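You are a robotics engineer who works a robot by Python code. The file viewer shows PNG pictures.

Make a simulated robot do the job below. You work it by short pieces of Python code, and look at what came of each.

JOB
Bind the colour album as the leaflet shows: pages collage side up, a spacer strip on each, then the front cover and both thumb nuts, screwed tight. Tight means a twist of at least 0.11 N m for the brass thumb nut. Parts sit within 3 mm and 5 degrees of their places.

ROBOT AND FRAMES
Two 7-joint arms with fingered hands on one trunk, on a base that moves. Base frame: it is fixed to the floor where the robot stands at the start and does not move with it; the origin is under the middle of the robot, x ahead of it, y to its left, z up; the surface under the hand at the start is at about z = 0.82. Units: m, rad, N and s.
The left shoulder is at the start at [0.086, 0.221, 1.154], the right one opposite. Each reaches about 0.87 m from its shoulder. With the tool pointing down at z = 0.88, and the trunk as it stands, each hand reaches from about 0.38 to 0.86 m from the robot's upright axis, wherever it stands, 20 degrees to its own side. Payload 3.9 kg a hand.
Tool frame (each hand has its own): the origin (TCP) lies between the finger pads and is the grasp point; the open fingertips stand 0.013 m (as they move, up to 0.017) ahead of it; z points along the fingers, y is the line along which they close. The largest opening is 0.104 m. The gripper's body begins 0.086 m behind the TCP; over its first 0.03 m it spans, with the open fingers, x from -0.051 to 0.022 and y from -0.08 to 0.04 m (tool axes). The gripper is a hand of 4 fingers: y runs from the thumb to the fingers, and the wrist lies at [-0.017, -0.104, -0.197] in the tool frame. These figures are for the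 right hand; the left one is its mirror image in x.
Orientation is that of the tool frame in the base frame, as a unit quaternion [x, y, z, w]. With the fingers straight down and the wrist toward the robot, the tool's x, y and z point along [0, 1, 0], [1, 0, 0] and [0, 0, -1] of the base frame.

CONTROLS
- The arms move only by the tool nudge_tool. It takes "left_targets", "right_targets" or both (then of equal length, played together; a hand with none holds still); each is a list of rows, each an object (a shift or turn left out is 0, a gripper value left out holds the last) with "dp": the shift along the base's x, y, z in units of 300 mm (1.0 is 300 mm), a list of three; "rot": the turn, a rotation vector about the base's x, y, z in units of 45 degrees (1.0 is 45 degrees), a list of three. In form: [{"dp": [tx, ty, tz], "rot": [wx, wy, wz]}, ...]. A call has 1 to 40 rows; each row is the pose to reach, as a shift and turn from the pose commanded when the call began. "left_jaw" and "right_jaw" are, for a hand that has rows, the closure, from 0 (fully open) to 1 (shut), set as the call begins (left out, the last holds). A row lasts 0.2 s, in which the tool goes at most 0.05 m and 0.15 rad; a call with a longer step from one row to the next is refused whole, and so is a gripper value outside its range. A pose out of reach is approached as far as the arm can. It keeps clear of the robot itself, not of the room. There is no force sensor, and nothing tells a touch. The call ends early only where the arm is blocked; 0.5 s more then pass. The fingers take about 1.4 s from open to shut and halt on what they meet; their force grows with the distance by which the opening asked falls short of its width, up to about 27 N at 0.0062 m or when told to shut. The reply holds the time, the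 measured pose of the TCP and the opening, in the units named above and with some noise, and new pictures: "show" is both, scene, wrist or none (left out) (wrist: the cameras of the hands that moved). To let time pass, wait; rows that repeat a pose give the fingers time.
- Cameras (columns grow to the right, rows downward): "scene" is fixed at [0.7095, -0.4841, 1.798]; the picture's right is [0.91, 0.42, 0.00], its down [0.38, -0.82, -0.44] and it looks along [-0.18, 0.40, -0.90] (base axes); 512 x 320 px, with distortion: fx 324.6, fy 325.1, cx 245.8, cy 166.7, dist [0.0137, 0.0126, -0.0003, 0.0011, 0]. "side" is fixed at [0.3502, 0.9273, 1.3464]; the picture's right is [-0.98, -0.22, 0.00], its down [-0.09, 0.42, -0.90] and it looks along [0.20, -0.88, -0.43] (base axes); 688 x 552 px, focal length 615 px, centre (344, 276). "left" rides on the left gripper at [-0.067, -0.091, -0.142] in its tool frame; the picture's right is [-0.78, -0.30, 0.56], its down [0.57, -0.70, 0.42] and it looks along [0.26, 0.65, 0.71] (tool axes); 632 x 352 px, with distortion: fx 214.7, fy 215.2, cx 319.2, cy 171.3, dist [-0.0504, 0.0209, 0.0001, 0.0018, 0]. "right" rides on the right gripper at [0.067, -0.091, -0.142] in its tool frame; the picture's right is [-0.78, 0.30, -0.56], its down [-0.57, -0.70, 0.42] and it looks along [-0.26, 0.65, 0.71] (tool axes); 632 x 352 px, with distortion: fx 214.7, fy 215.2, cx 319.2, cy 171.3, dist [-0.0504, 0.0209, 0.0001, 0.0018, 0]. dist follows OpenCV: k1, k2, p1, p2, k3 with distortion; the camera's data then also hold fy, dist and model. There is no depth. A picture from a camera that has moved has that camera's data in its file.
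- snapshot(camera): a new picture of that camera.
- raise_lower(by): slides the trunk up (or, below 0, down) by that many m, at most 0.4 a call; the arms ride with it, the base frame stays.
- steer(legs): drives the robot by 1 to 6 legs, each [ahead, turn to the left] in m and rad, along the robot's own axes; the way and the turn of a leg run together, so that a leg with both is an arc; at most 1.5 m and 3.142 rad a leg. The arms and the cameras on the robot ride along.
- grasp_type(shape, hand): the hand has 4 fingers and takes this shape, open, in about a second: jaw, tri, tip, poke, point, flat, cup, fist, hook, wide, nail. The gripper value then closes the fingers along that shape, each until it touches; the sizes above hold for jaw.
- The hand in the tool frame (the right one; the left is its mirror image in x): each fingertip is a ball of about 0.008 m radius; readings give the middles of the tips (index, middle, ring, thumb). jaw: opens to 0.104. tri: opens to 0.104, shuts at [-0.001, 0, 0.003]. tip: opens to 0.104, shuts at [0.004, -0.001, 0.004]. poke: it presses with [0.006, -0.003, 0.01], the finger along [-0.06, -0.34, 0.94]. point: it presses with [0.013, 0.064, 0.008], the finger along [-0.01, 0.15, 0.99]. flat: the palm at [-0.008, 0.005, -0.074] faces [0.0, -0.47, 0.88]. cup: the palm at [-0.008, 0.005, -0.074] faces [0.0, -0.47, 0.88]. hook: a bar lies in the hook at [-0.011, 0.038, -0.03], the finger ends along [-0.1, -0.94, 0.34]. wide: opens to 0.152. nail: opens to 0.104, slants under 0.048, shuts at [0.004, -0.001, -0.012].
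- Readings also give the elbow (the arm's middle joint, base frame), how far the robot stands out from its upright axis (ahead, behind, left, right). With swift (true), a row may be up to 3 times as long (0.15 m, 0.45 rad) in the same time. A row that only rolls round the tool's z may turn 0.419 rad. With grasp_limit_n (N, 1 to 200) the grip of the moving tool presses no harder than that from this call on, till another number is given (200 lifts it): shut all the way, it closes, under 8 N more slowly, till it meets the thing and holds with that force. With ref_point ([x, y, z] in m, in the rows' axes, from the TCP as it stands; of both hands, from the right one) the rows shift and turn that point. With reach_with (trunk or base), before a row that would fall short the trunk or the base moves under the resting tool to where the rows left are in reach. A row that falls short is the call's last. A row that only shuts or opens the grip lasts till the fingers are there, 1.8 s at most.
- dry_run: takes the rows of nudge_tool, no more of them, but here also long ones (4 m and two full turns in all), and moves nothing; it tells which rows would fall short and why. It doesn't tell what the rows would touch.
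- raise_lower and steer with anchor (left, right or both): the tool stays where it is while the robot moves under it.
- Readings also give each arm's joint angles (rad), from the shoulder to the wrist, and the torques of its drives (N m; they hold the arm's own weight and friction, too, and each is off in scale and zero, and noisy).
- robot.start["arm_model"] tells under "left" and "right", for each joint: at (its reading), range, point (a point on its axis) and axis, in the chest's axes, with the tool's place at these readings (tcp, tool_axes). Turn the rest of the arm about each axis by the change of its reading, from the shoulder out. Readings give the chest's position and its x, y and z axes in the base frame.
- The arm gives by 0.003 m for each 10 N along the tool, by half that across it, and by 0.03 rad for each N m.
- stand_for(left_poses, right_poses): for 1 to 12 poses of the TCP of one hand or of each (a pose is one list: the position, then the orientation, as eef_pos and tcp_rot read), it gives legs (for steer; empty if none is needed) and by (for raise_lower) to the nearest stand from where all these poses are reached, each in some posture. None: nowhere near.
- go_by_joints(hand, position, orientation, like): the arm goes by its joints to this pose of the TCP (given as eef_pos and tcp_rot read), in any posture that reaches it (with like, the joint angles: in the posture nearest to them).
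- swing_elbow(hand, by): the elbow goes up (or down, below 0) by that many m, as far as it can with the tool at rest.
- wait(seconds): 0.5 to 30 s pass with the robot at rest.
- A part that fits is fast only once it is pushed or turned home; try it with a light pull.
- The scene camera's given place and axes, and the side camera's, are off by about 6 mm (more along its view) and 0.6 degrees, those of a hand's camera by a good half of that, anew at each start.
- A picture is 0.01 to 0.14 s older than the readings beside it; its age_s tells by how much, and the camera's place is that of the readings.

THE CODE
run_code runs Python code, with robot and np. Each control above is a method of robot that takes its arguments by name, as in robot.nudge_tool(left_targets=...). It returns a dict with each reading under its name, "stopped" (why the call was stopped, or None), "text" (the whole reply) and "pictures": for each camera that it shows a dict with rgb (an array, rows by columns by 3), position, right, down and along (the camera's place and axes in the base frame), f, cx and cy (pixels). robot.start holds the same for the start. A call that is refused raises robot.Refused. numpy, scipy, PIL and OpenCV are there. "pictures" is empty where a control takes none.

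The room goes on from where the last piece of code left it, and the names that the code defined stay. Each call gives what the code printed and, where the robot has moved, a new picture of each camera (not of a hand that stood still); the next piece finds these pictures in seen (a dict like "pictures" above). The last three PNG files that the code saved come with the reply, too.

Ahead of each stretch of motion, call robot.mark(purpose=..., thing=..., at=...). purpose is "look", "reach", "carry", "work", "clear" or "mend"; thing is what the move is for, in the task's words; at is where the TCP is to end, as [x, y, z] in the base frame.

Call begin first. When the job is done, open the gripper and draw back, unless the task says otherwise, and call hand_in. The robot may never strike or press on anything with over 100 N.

Request:
begin()

```text
The code runs in /workdir/runs/start0.
t: 0.0
left_eef_pos: [0.5799, 0.1353, 1.0533]
left_tcp_rot: [0.707, 0.707, 0.0, 0.0]
left_opening: 0.1034
left_shape: jaw
left_fingertips: [[-0.0122, 0.0589, 0.0029], [0.0111, 0.0603, 0.0042], [0.0349, 0.0592, -0.0007], [-0.0001, -0.06, 0.001]]
left_joint angles: [0.871, 0.785, -0.513, 2.093, 0.754, -1.808, 0.965]
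left_joint torques: [15.1, 6.1, 7.74, 4.01, -1.17, 0.25, 0.48]
left_elbow: [0.303, 0.3829, 1.0484]
right_eef_pos: [0.5727, -0.2404, 1.0709]
right_tcp_rot: [0.708, 0.707, 0.0, 0.0]
right_opening: 0.1036
right_shape: jaw
right_fingertips: [[0.0116, 0.0589, 0.004], [-0.0103, 0.0604, 0.0042], [-0.0353, 0.0592, 0.0003], [0.0002, -0.0594, 0.0008]]
right_joint angles: [0.89, 1.377, -0.574, 2.162, 1.169, -1.428, 0.956]
right_joint torques: [14.96, 6.87, 7.39, -0.33, -1.36, 0.47, -0.02]
right_elbow: [0.2171, -0.4784, 1.156]
trunk travel left (down, up): [-0.6, 0.34]
robot x, y, heading: [-0.0008, -0.0005, -0.001]
stands out: [0.657, 0.235, 0.458, 0.551]
chest position: [0.0001, 0.0001, 1.1469]
chest axes: [[1.0, 0.0, -0.0002], [0.0, 1.0, 0.0], [0.0002, 0.0, 1.0]]
at 0 s; pictures: scene, right, left, side
```

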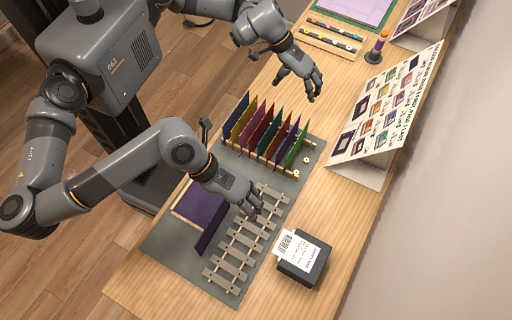

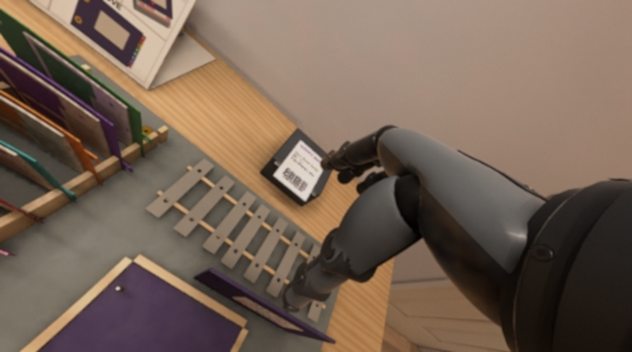

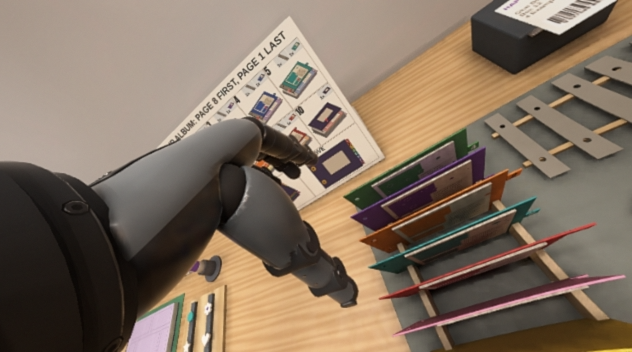

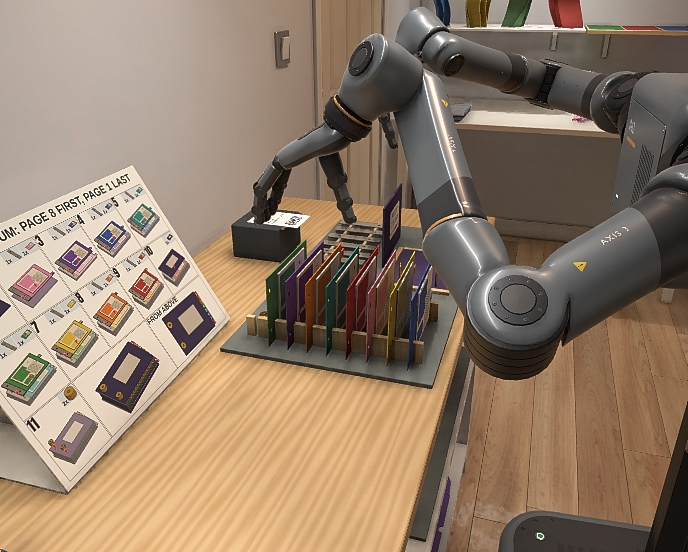

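```python
import numpy as np, cv2, os
from PIL import Image
S=robot.start
print(S.keys())
for k,v in S['pictures'].items():
    print(k,{a:(b if a!='rgb' else b.shape) for a,b in v.items()})
print(S['arm_model'])
def up(img,box=None,s=3,name='a.png'):
    if box: 
        x0,y0,x1,y1=box; img=img[y0:y1,x0:x1]
    im=cv2.resize(img,None,fx=s,fy=s,interpolation=cv2.INTER_CUBIC)
    Image.fromarray(im).save(name)
P=S['pictures']
up(P['side']['rgb'],(0,150,250,500),4,'a.png')
up(P['scene']['rgb'],(130,60,450,320),4,'b.png')
up(P['side']['rgb'],(200,170,480,400),5,'c.png')
```

```text
dict_keys(['stopped', 'text', 't', 'left_eef_pos', 'left_tcp_rot', 'left_opening', 'left_shape', 'left_fingertips', 'left_joint angles', 'left_joint torques', 'left_elbow', 'right_eef_pos', 'right_tcp_rot', 'right_opening', 'right_shape', 'right_fingertips', 'right_joint angles', 'right_joint torques', 'right_elbow', 'trunk travel left (down, up)', 'robot x, y, heading', 'stands out', 'chest position', 'chest axes', 'pictures', 'arm_model'])
scene {'position': array([ 0.7095, -0.4841,  1.798 ]), 'right': array([0.9084, 0.4182, 0.    ]), 'down': array([ 0.3753, -0.8152, -0.441 ]), 'along': array([-0.1844,  0.4006, -0.8975]), 'f': 324.6, 'cx': 245.8, 'cy': 166.7, 'fy': 325.1, 'dist': array([ 0.0137,  0.0126, -0.0003,  0.0011,  0.    ]), 'model': 'radial', 'age_s': 0.084, 'rgb': (320, 512, 3)}
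right {'position': array([ 0.4834, -0.1725,  1.2132]), 'right': array([ 0.2971, -0.776 ,  0.5564]), 'down': array([-0.7016, -0.5726, -0.424 ]), 'along': array([ 0.6477, -0.2644, -0.7146]), 'f': 214.7, 'cx': 319.2, 'cy': 171.3, 'fy': 215.2, 'dist': array([-0.0504,  0.0209,  0.0001,  0.0018,  0.    ]), 'model': 'radial', 'age_s': 0.091, 'rgb': (352, 632, 3)}
left {'position': array([0.4889, 0.0681, 1.196 ]), 'right': array([-0.2954, -0.7766, -0.5565]), 'down': array([-0.7025,  0.5713, -0.4243]), 'along': array([ 0.6474,  0.2656, -0.7144]), 'f': 214.7, 'cx': 319.2, 'cy': 171.3, 'fy': 215.2, 'dist': array([-0.0504,  0.0209,  0.0001,  0.0018,  0.    ]), 'model': 'radial', 'age_s': 0.091, 'rgb': (352, 632, 3)}
side {'position': array([0.3502, 0.9273, 1.3464]), 'right': array([-0.9762, -0.2169,  0.    ]), 'down': array([-0.0929,  0.4179, -0.9037]), 'along': array([ 0.196 , -0.8822, -0.4281]), 'f': 615.3, 'cx': 344.0, 'cy': 276.0, 'age_s': 0.096, 'rgb': (552, 688, 3)}
{'left': {'at': [0.87144, 0.78522, -0.514, 2.09282, 0.75328, -1.80799, 0.96517], 'range': [[-1.15192, 2.96706], [-0.40143, 2.56563], [-2.56563, 2.56563], [0.03491, 2.51327], [-2.86234, 2.86234], [-2.00713, 2.00713], [-3.00197, 3.00197]], 'point': [[0.0698, 0.1536, 0.0001], [0.0855, 0.2209, 0.0071], [0.1442, 0.2742, -0.0282], [0.3032, 0.3815, -0.0994], [0.3644, 0.3017, -0.0476], [0.4744, 0.1516, 0.1035], [0.5075, 0.1516, 0.0596]], 'axis': [[0.0001, -0.9554, -0.2955], [0.6436, -0.2261, 0.7312], [-0.677, -0.6138, 0.4061], [-0.0055, -0.5475, -0.8368], [-0.3003, 0.7991, -0.5208], [-0.6565, -0.5693, -0.4949], [-0.602, 0.0001, 0.7985]], 'slides': [False, False, False, False, False, False, False], 'tcp': [0.5789, 0.1348, -0.093], 'tool_axes': [[0.0, 1.0, -0.0001], [1.0, 0.0, 0.0002], [0.0002, -0.0001, -1.0]]}, 'right': {'at':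 [0.88977, 1.37794, -0.57352, 2.16176, 1.17007, -1.42768, 0.95627], 'range': [[-1.15192, 2.96706], [-0.40143, 2.56563], [-2.56563, 2.56563], [0.03491, 2.51327], [-2.86234, 2.86234], [-2.00713, 2.00713], [-3.00197, 3.00197]], 'point': [[0.0698, -0.1535, 0.0001], [0.0857, -0.2208, 0.0074], [0.1176, -0.3014, 0.0053], [0.2189, -0.4792, 0.0081], [0.3021, -0.4082, 0.0369], [0.468, -0.2565, 0.1204], [0.5011, -0.2566, 0.0765]], 'axis': [[-0.0001, -0.9553, 0.2956], [-0.6294, -0.2296, -0.7424], [0.3677, -0.9297, -0.0241], [-0.2336, -0.1174, 0.9652], [0.5426, 0.808, 0.2296], [0.6518, -0.5774, 0.4916], [0.6019, -0.0006, -0.7986]], 'slides': [False, False, False, False, False, False, False], 'tcp': [0.5724, -0.2398, -0.0761], 'tool_axes': [[0.0012, 1.0, 0.0002], [1.0, -0.0012, 0.0001], [0.0001, 0.0002, -1.0]]}}
at 0 s; pictures: a.png, b.png, c.png
```

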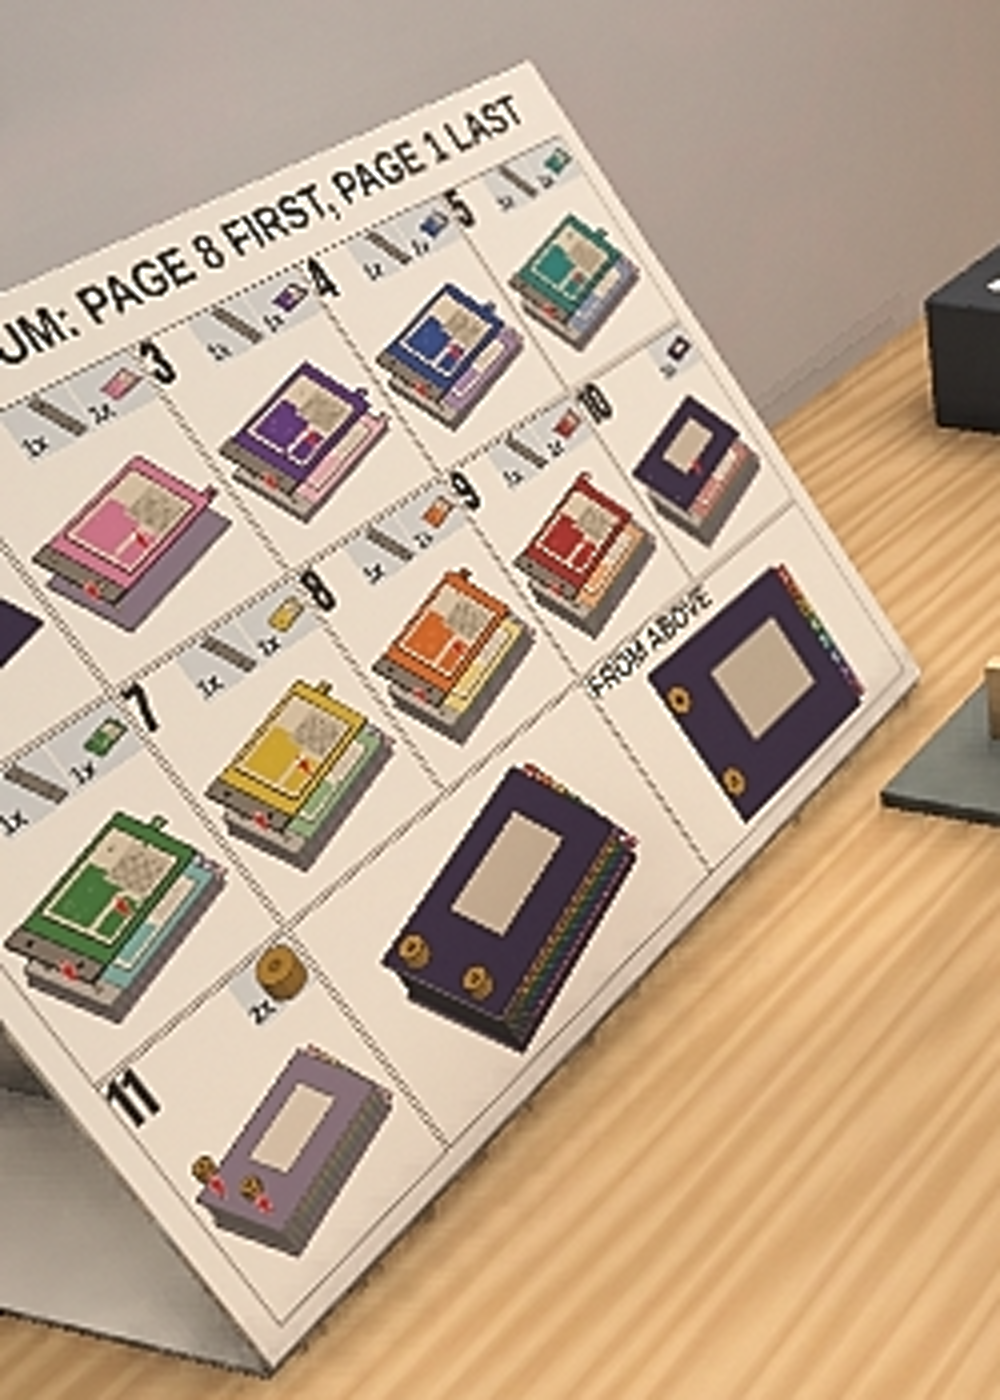

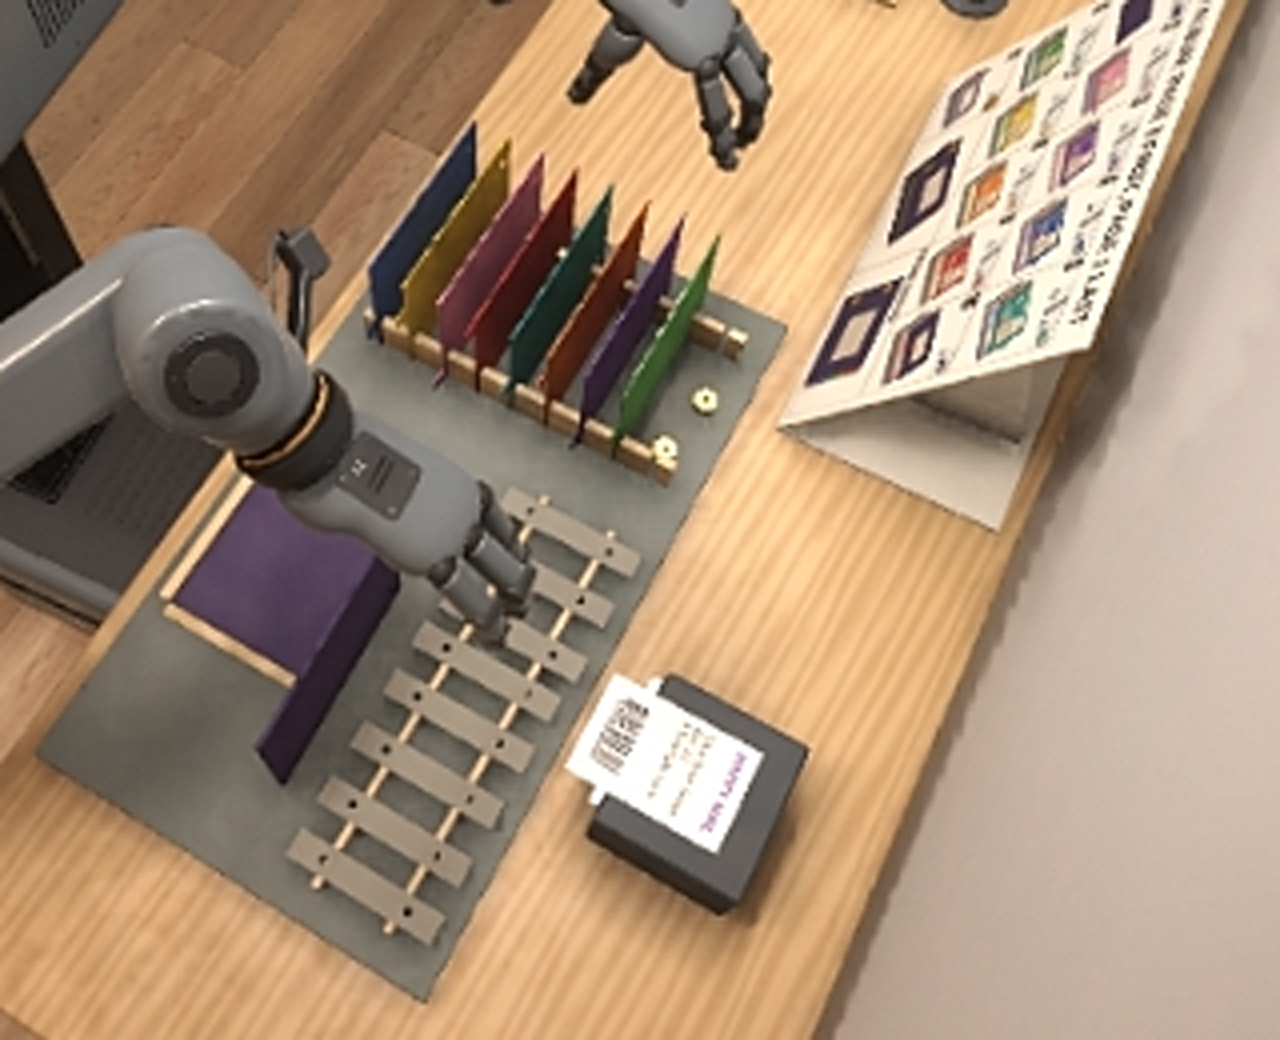

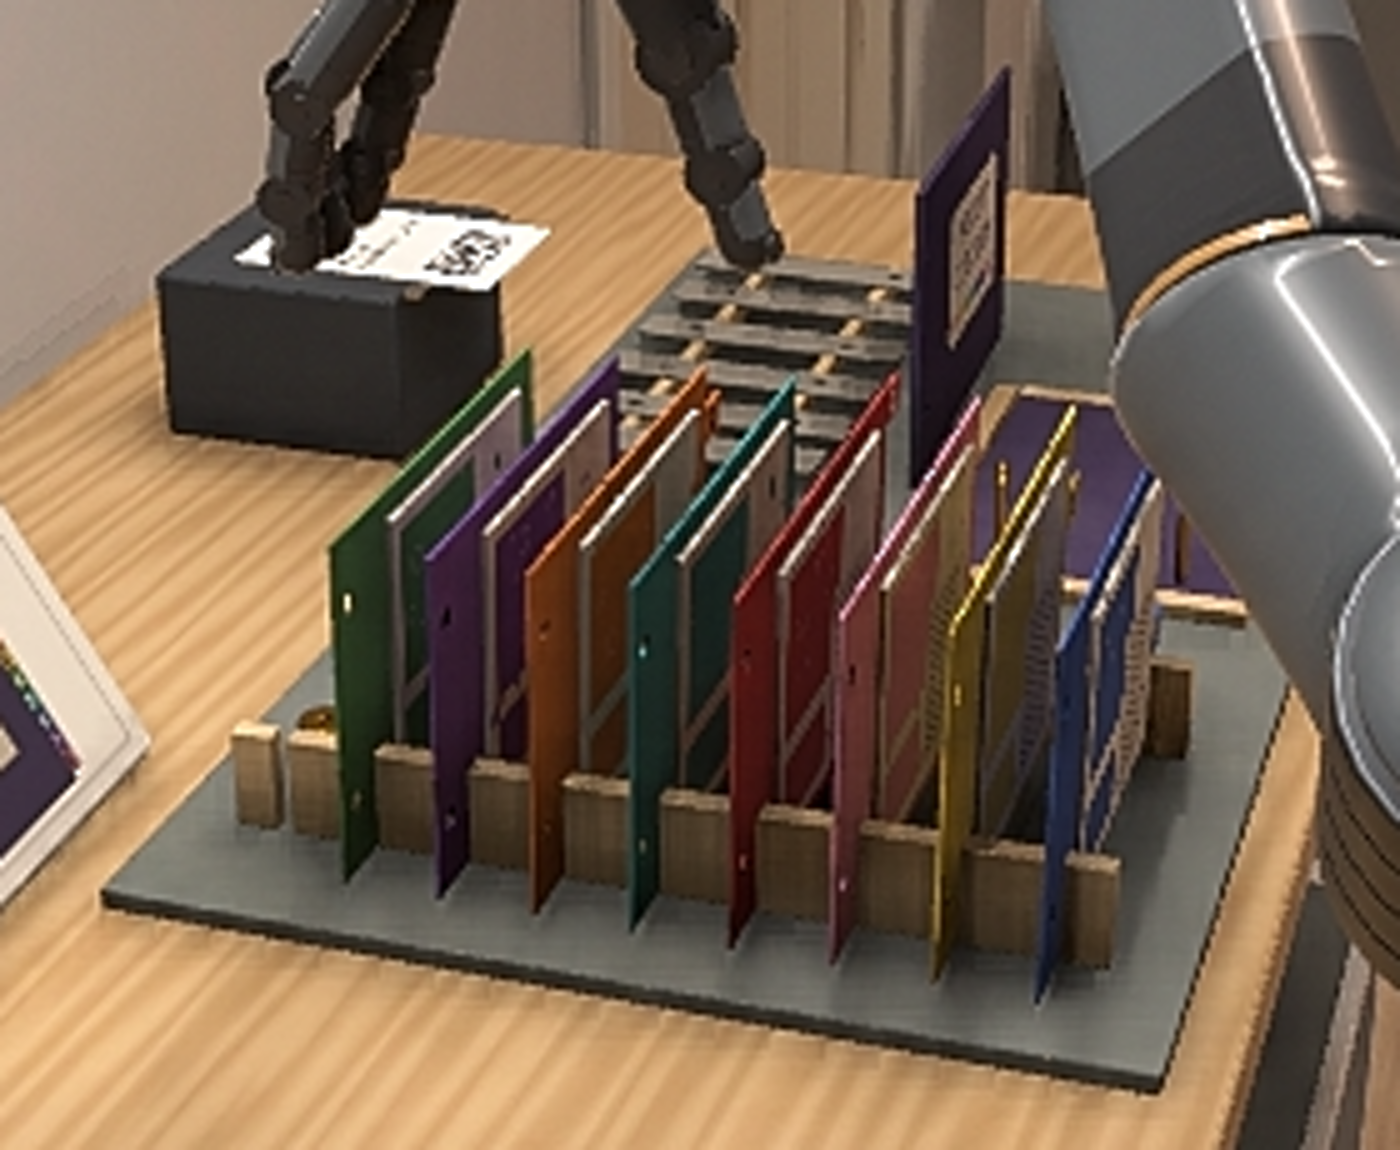

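```python
def avg(cam,n=6):
    ims=[]
    for i in range(n):
        r=robot.snapshot(camera=cam)
        p=r['pictures'][cam]; ims.append(p['rgb'].astype(np.float32))
    q=dict(p); q['rgb']=np.clip(np.mean(ims,0)+0.5,0,255).astype(np.uint8)
    return q
A0={c:avg(c) for c in ['scene','side','left','right']}
up(A0['right']['rgb'],(0,0,400,352),4,'a.png')
up(A0['left']['rgb'],(300,0,632,352),4,'b.png')
up(A0['scene']['rgb'],(135,130,300,315),7,'c.png')
```

```text
at 0 s; pictures: a.png, b.png, c.png
```

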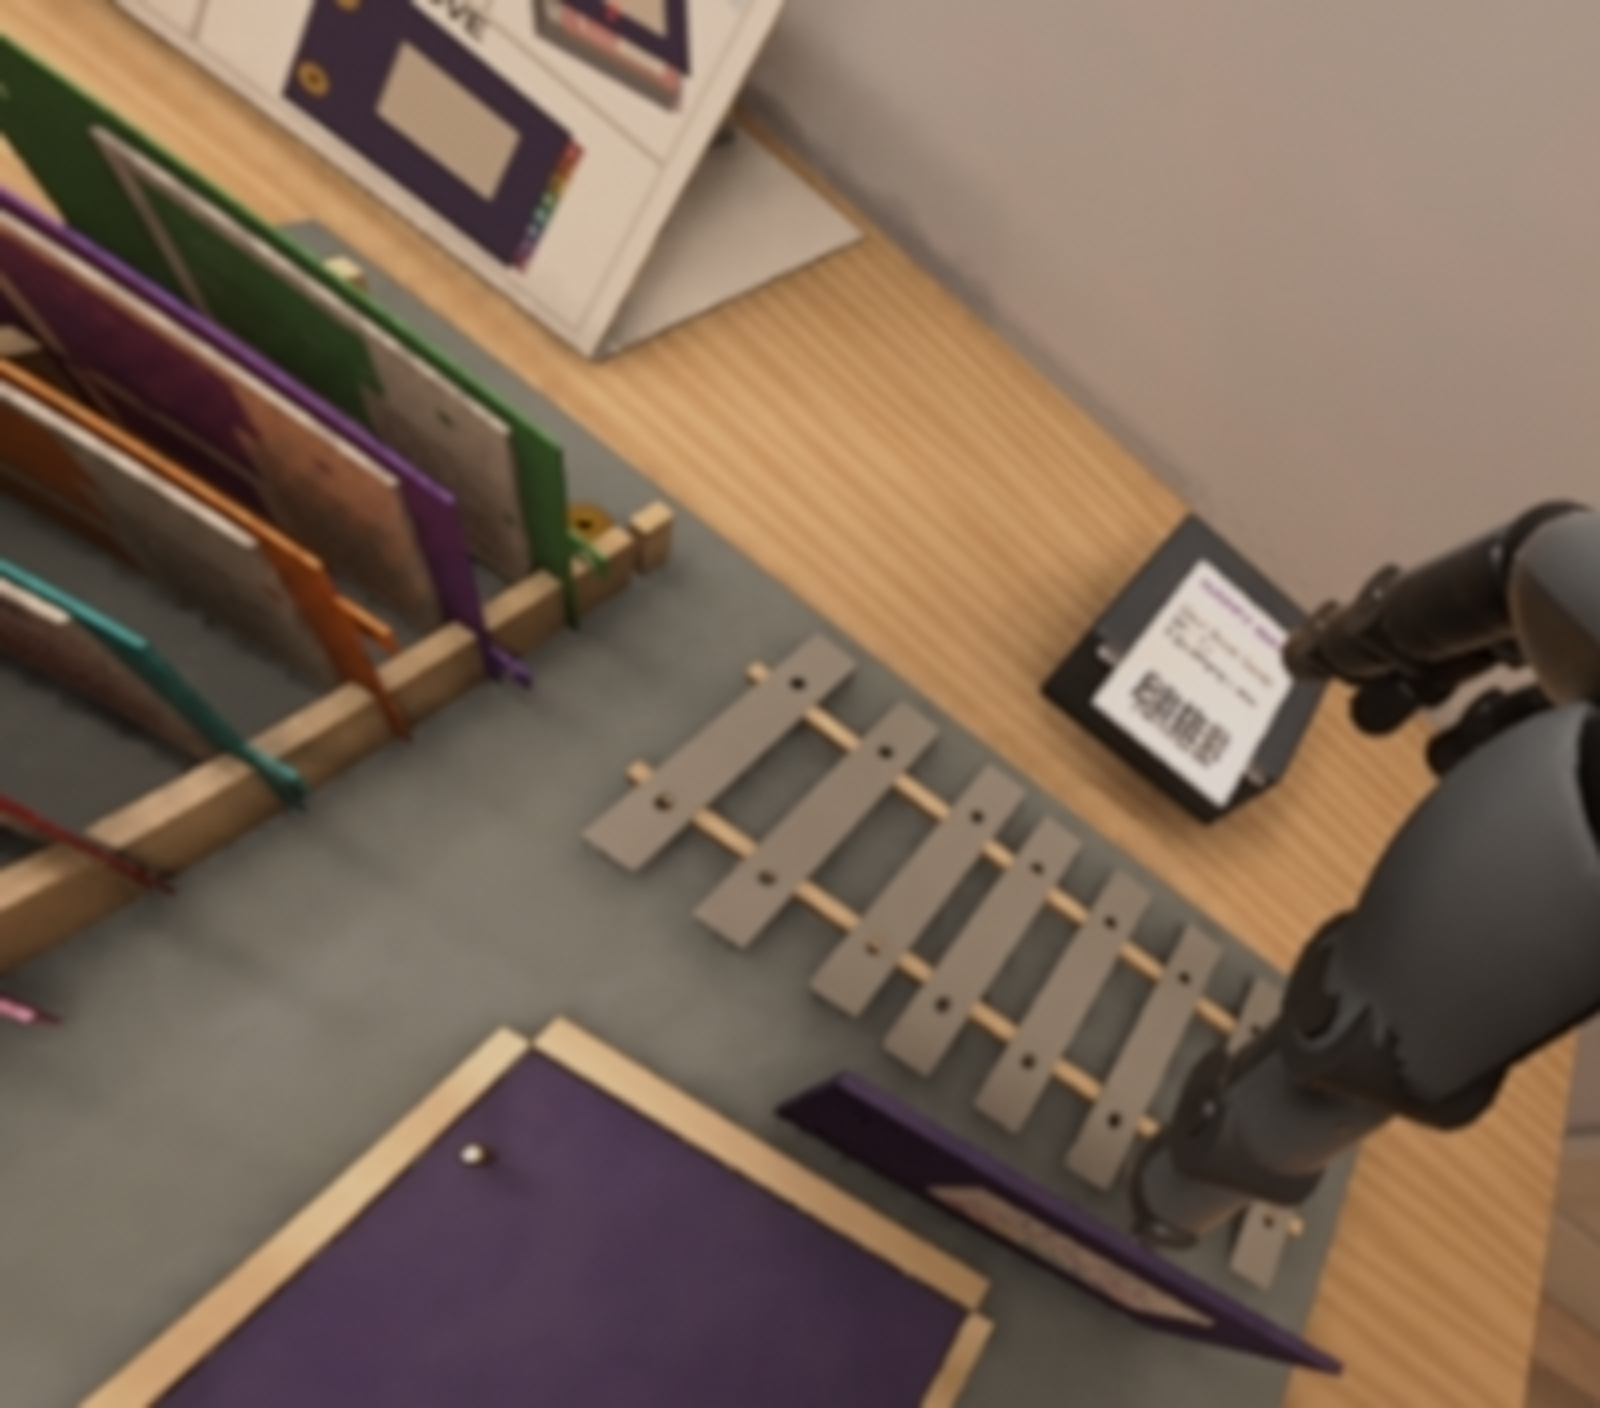

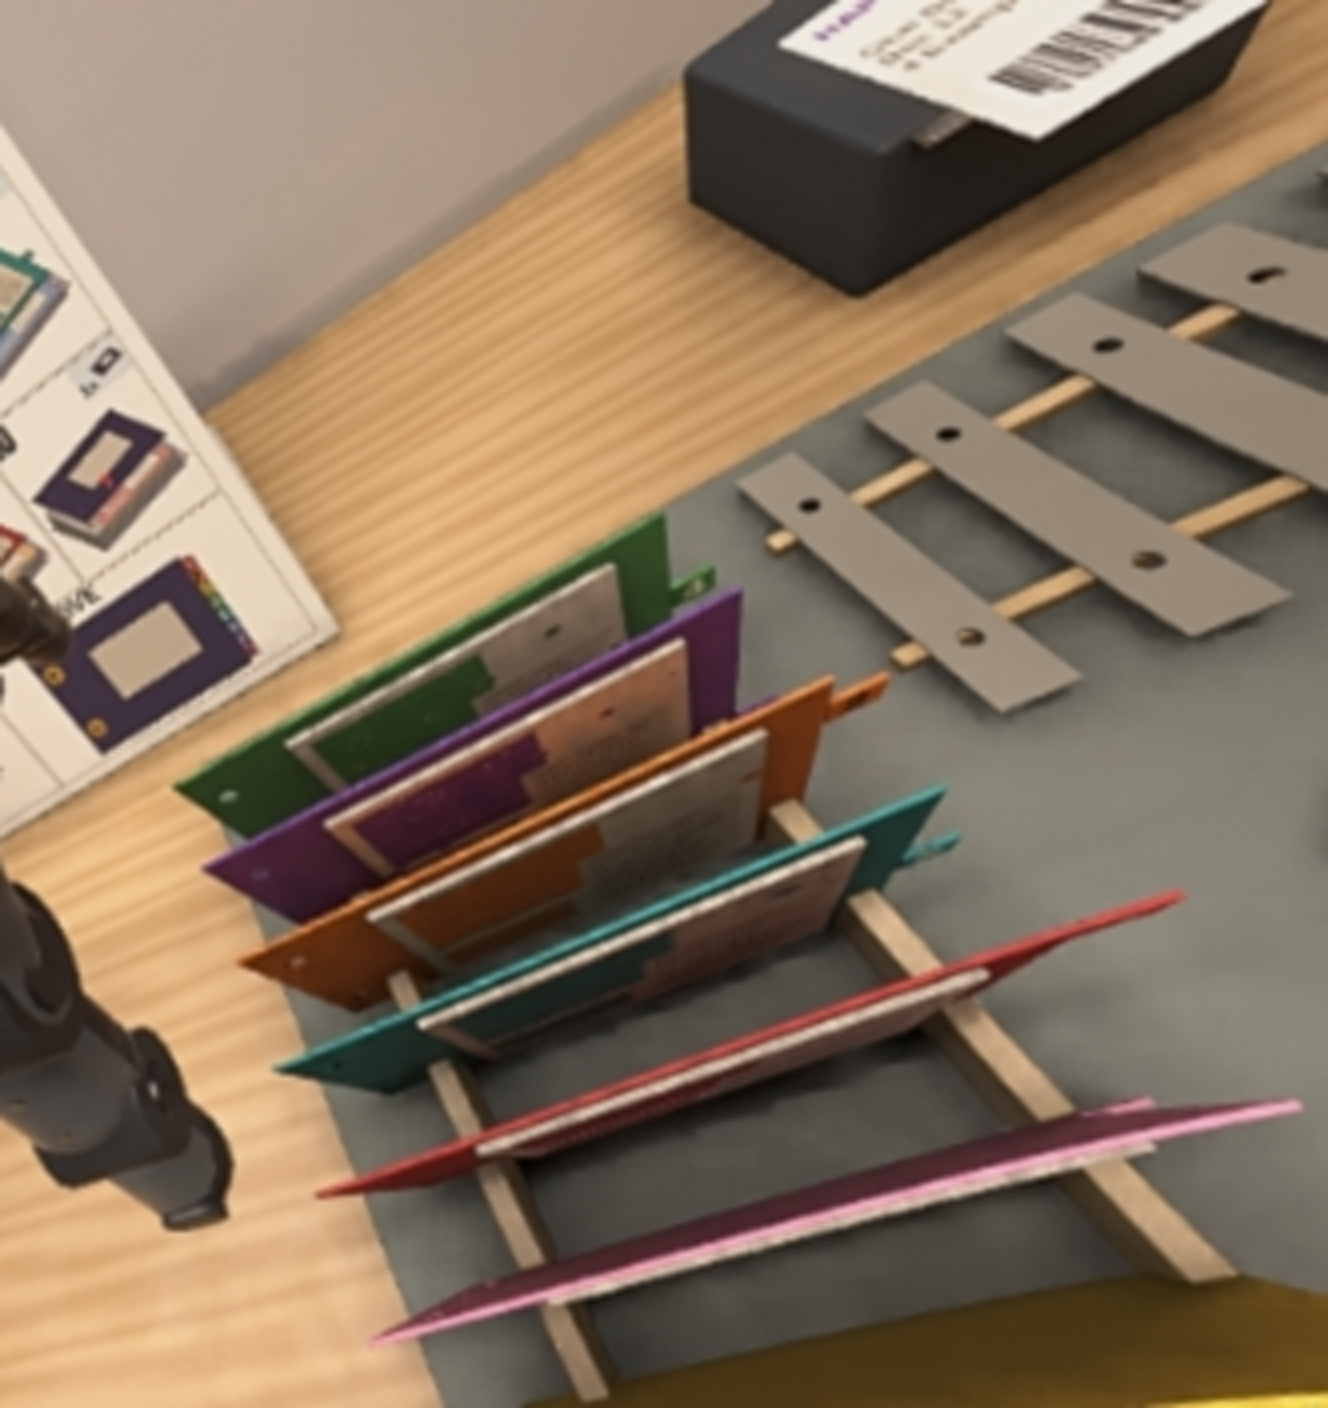

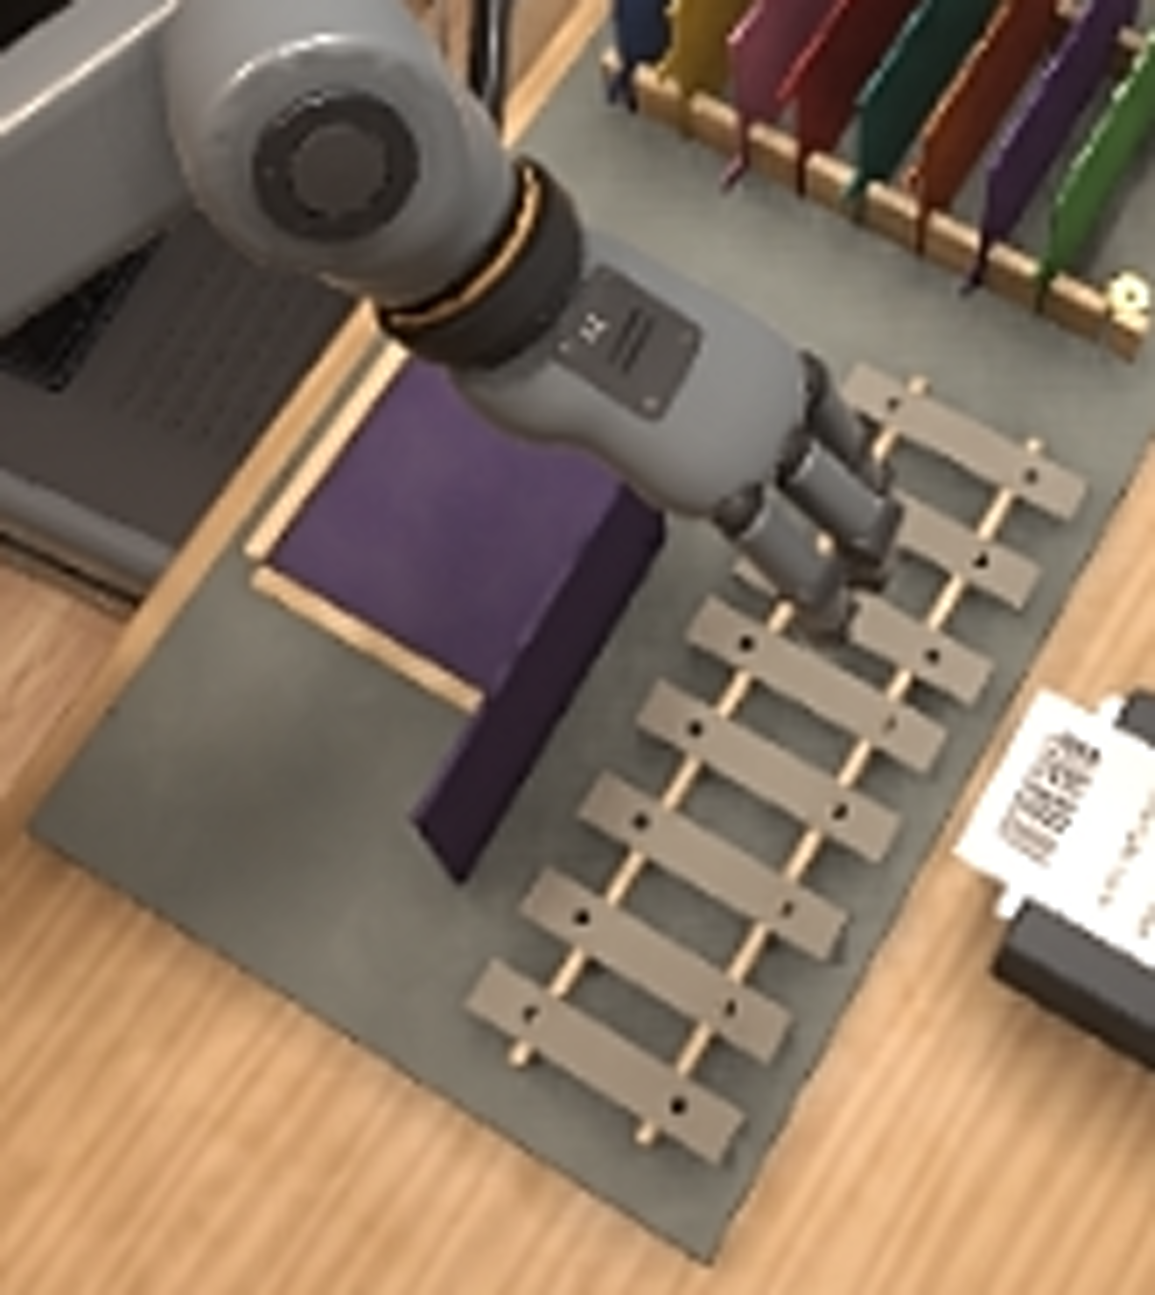

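```python
from scipy.spatial.transform import Rotation as Rot
from scipy.optimize import least_squares
def camR(c): 
    R=np.array([c['right'],c['down'],c['along']],float)
    u,s,vt=np.linalg.svd(R); return u@vt
def camK(c): return np.array([[c['f'],0,c['cx']],[0,c.get('fy',c['f']),c['cy']],[0,0,1.]])
def camD(c): return np.array(c.get('dist',np.zeros(5)),float)
def proj(c,X):
    X=np.atleast_2d(np.array(X,float)); Y=(X-c['position'])@camR(c).T
    x=Y[:,0]/Y[:,2]; y=Y[:,1]/Y[:,2]; k1,k2,p1,p2,k3=camD(c); r2=x*x+y*y
    d=1+k1*r2+k2*r2*r2+k3*r2**3
    xd=x*d+2*p1*x*y+p2*(r2+2*x*x); yd=y*d+p1*(r2+2*y*y)+2*p2*x*y
    K=camK(c); return np.stack([K[0,0]*xd+K[0,2],K[1,1]*yd+K[1,2]],1)
def ray(c,uv):
    p=cv2.undistortPointsIter(np.array(uv,float).reshape(-1,1,2),camK(c),camD(c),None,None,(3,50,1e-9)).reshape(-1,2)
    d=np.c_[p,np.ones(len(p))]@camR(c); return d/np.linalg.norm(d,axis=1)[:,None]
def onpl(c,uv,z,ax=2):
    d=ray(c,uv); t=(z-c['position'][ax])/d[:,ax]; return c['position']+d*t[:,None]
def tri(obs):
    A=np.zeros((3,3)); b=np.zeros(3)
    for c,uv in obs:
        d=ray(c,uv)[0]; M=np.eye(3)-np.outer(d,d); A+=M; b+=M@c['position']
    X=np.linalg.solve(A,b)
    return X,[np.round(proj(c,X)[0]-uv,1) for c,uv in obs]
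def U(x,y,x0,y0,s): return np.array([(x+0.5)/s-0.5+x0,(y+0.5)/s-0.5+y0])
np.set_printoptions(precision=4,suppress=True,linewidth=160)
r=lambda x,y:(A0['right'],U(x,y,0,0,4))
l=lambda x,y:(A0['left'],U(x,y,300,0,4))
sc=lambda x,y:(A0['scene'],U(x,y,135,130,7))
sb=lambda x,y:(A0['scene'],U(x,y,130,60,4))
sd=lambda x,y:(A0['side'],U(x,y,200,170,5))
pts={'s1far':[r(798,683),l(809,505),sc(1031,475)],'s1near':[r(662,801),l(970,636),sc(893,404)],
's2far':[r(885,751),l(948,433),sc(981,561)],'s2near':[r(767,877),l(1148,559)],
's3far':[r(977,816),l(1108,345),sc(932,656)],'s4far':[r(1037,867),l(1265,274),sc(890,723)],
's5far':[r(1110,921),sc(839,810)],'s5near':[r(1028,1061),sc(695,728)],'s6near':[r(1114,1119),sc(640,821)],
'greenTR':[r(560,450),l(664,514),sd(529,349)],'greenTL':[l(178,788),sd(331,545),sb(718,234)],
'purpTR':[r(453,498),l(741,589),sd(617,357)],'purpTL':[l(205,867),sd(428,558),sb(684,216)],
'orTR':[r(319,565),l(833,678),sd(704,367)],'orTL':[l(240,963),sd(528,570),sb(648,201)],
'tealTR':[r(143,642),l(945,788),sd(793,376)],'tealTL':[l(276,1070),sd(632,585),sb(611,185)],
'redTL':[l(318,1194),sd(736,598),sb(577,168)],'pinkTL':[l(372,1342),sd(841,614),sb(543,153)],'pinkTR':[l(1299,1105),sd(977,397),sc(730,42)],
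'yelTL':[sd(951,628),sb(509,138)],'blueTL':[sd(1060,645),sb(475,122)],
'covTL':[r(841,1075),sd(921,195)],'covTR':[r(1340,1367),sd(1007,66),sc(415,822)],
'post1':[r(471,1154),sd(1003,464)],
'matFL':[r(310,220),sd(104,892),sb(788,325)],
}
for k,o in pts.items(): print(k,*tri(o))
```

```text
s1far [ 0.6615 -0.1056  0.8371] [array([ 0.1, -1.3]), array([2.2, 1. ]), array([0.3, 0.2])]
s1near [ 0.5913 -0.0993  0.8368] [array([ 0.7, -1. ]), array([2.5, 1.3]), array([0.4, 0. ])]
s2far [ 0.6564 -0.1523  0.8373] [array([ 0.3, -1.1]), array([2.3, 0.9]), array([0.3, 0.1])]
s2near [ 0.5874 -0.1466  0.8348] [array([ 0.9, -1.2]), array([1.9, 1.2])]
s3far [ 0.6535 -0.2011  0.8372] [array([ 0.2, -1.1]), array([2.9, 0.7]), array([0.3, 0.2])]
s4far [ 0.6479 -0.2362  0.8375] [array([ 0.1, -1.2]), array([2.6, 0.5]), array([0. , 0.2])]
s5far [ 0.6424 -0.2791  0.8376] [array([-0.1, -0.3]), array([-0.2,  0.1])]
s5near [ 0.5722 -0.2731  0.8378] [array([-0.1, -0.5]), array([-0.2,  0.1])]
s6near [ 0.5682 -0.3184  0.8379] [array([-0.1, -0.5]), array([-0.3,  0. ])]
greenTR [ 0.6322 -0.0293  0.945 ] [array([ 0.1, -1.4]), array([1.9, 0.5]), array([-0.3,  0.3])]
greenTL [0.6459 0.1379 0.9465] [array([2.5, 0.2]), array([0.1, 0.1]), array([ 0.9, -0.8])]
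purpTR [ 0.6002 -0.0262  0.9462] [array([-0.5, -0.7]), array([1.8, 0.1]), array([-0.6,  0.2])]
purpTL [0.615  0.1415 0.9472] [array([2.3, 0.3]), array([-0.3,  0. ]), array([ 0.6, -0.7])]
orTR [ 0.5681 -0.0234  0.9461] [array([ 0. , -1.3]), array([2.1, 0.2]), array([-0.2,  0.4])]
orTL [0.5831 0.1439 0.9469] [array([ 2.4, -0.7]), array([-0.1,  0.5]), array([ 0.4, -0.9])]
tealTR [ 0.536  -0.0202  0.9467] [array([-0.1, -1.4]), array([ 2.1, -0.1]), array([0. , 0.5])]
tealTL [0.5508 0.1468 0.9469] [array([ 3.3, -0.4]), array([-0.2,  0.5]), array([ 0.6, -1. ])]
redTL [0.5193 0.1501 0.9477] [array([ 3.4, -0.3]), array([-0.4,  0.5]), array([ 0.5, -0.9])]
pinkTL [0.4878 0.1529 0.9471] [array([ 3.4, -0.9]), array([-0.3,  0.7]), array([ 0.4, -1. ])]
pinkTR [ 0.4718 -0.0151  0.9468] [array([ 4.5, -0.3]), array([0.4, 0.6]), array([ 0.5, -0.3])]
yelTL [0.4562 0.1516 0.9465] [array([-0.4,  0. ]), array([-0.1, -0. ])]
blueTL [0.4244 0.1551 0.9464] [array([-0.1,  0. ]), array([-0.1, -0. ])]
covTL [ 0.5207 -0.1993  0.9527] [array([ 0.3, -0.5]), array([0.3, 0. ])]
covTR [ 0.5104 -0.3727  0.9539] [array([ 0.5, -1. ]), array([0.4, 0.2]), array([-0. , -0.1])]
post1 [ 0.476  -0.1334  0.8714] [array([ 0.7, -0.9]), array([0.5, 0. ])]
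matFL [0.7221 0.1575 0.8259] [array([0.3, 0.1]), array([-0.2,  0. ]), array([-0.1, -0.1])]
at 0 s; pictures: none, as the robot has not moved
```

```python
def rect(c,O,ex,ey,w,h,res):
    # picture: columns along ex, rows along ey, origin O at top-left
    u,v=np.meshgrid(np.arange(int(w/res))*res,np.arange(int(h/res))*res)
    X=np.array(O)+u[...,None]*np.array(ex)+v[...,None]*np.array(ey)
    uv=proj(c,X.reshape(-1,3)).reshape(*u.shape,2).astype(np.float32)
    Z=((X-c['position'])@camR(c)[2])
    uv[Z<0.01]=-10
    return cv2.remap(c['rgb'],uv[...,0],uv[...,1],cv2.INTER_CUBIC)
def top(c,x0,x1,y0,y1,z,res=0.0005,grid=0.05):
    im=rect(c,[x1,y1,z],[0,-1,0],[-1,0,0],y1-y0,x1-x0,res).copy()
    if grid:
        for x in np.arange(np.ceil(x0/grid)*grid,x1,grid):
            v=int(round((x1-x)/res)); cv2.line(im,(0,v),(12,v),(0,255,255),1); cv2.putText(im,'%.3f'%x,(14,v+4),0,0.4,(0,255,255),1)
            for y in np.arange(np.ceil(y0/grid)*grid,y1,grid):
                u=int(round((y1-y)/res)); cv2.drawMarker(im,(u,v),(0,255,255),cv2.MARKER_CROSS,6,1)
        for y in np.arange(np.ceil(y0/grid)*grid,y1,grid):
            u=int(round((y1-y)/res)); cv2.putText(im,'%.3f'%y,(u-18,14),0,0.4,(0,255,255),1)
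    return im
def sv(im,n): Image.fromarray(im).save(n)
sv(top(A0['scene'],0.32,0.80,-0.52,0.22,0.83),'a.png')
sv(top(A0['right'],0.32,0.80,-0.52,0.22,0.83),'b.png')
up(A0['side']['rgb'],(370,165,470,310),9,'c.png')
```

```text
at 0 s; pictures: a.png, b.png, c.png
```

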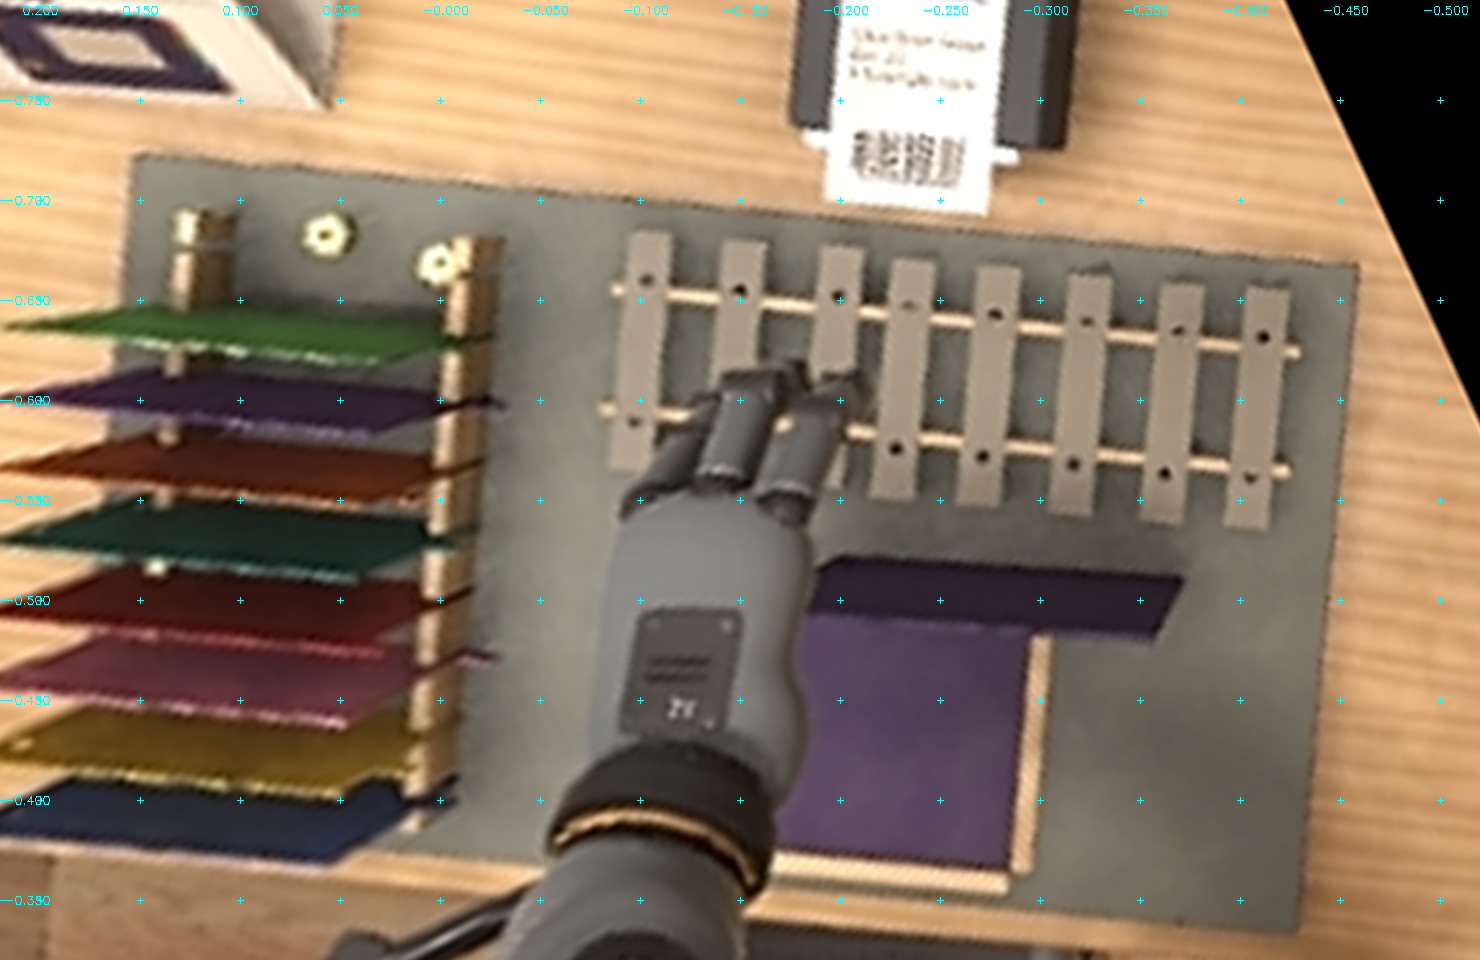

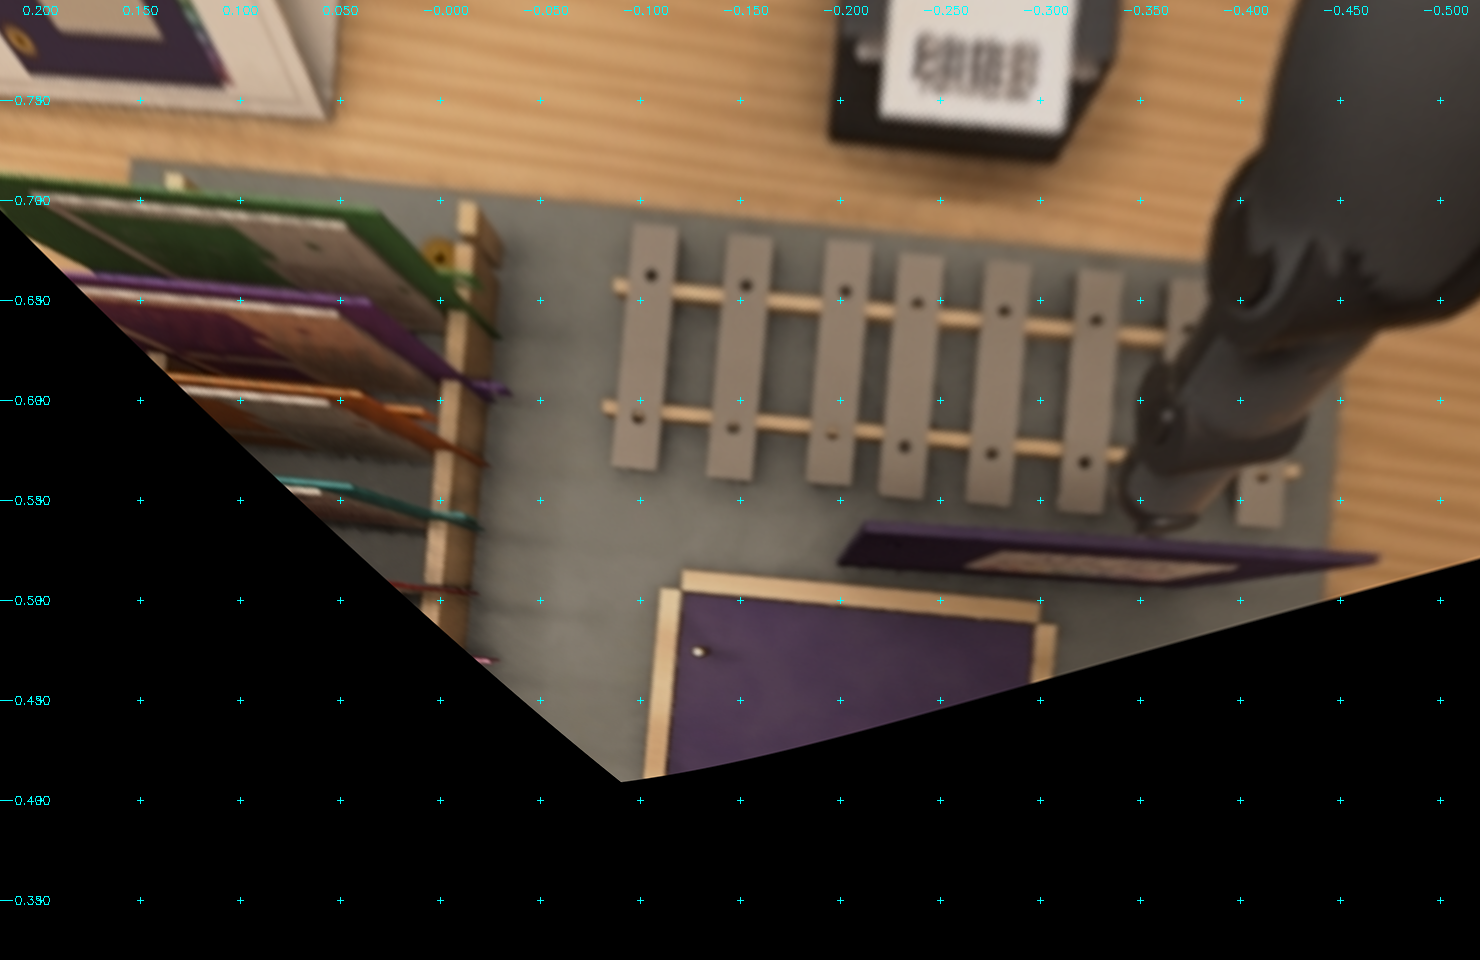

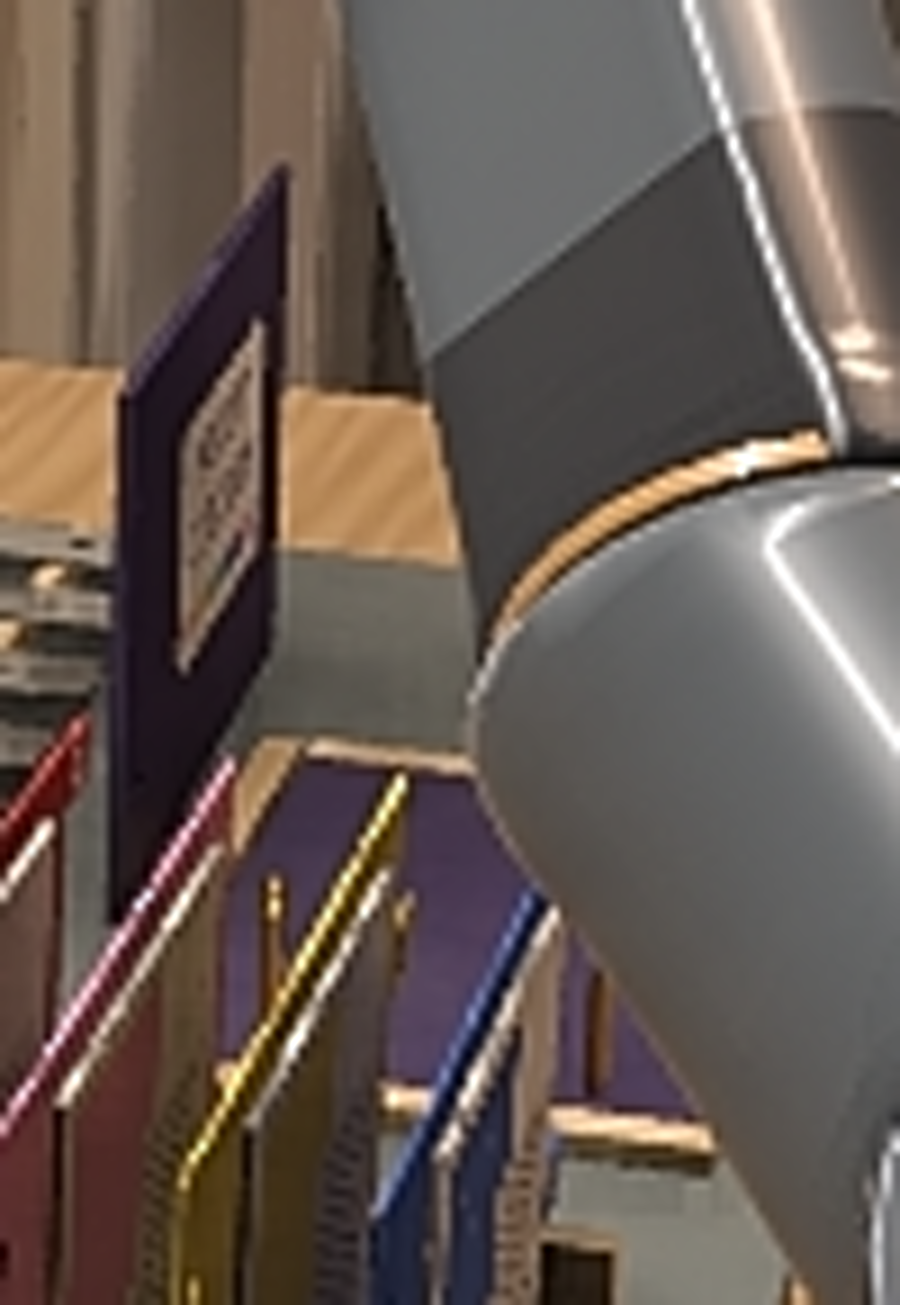

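```python
rs=[robot.snapshot(camera='right') for i in range(20)]
print(rs[0].keys())
print(rs[0]['text'])
for k in ['right_eef_pos','right_tcp_rot','right_joint angles','right_joint torques','right_opening','right_fingertips']:
    if k in rs[0]:
        a=np.array([x[k] for x in rs]); print(k,a.mean(0),a.std(0))
a=np.array([x['pictures']['right']['position'] for x in rs]); print(a.mean(0),a.std(0))
a=np.array([x['pictures']['right']['along'] for x in rs]); print(a.mean(0),a.std(0))
a=np.array([x['pictures']['right']['rgb'] for x in rs]).astype(float); print(a.std(0).mean())
print([x['t'] for x in rs] if 't' in rs[0] else None)
print([m for m in dir(robot) if not m.startswith('_')])
print(os.listdir('.'))
```

```text
dict_keys(['stopped', 'text', 'taken', 'pictures'])
taken
[ 0.4834 -0.1725  1.2132] [0. 0. 0.]
[ 0.6477 -0.2644 -0.7146] [0. 0. 0.]
6.0497070533325825
None
['Refused', 'start']
['now.json', '.link', '.new', 'a.png', '.mark', 'c.png', '.shown', 'printed.txt', 'pics', 'b.png']
at 0 s; pictures: none, as the robot has not moved
```

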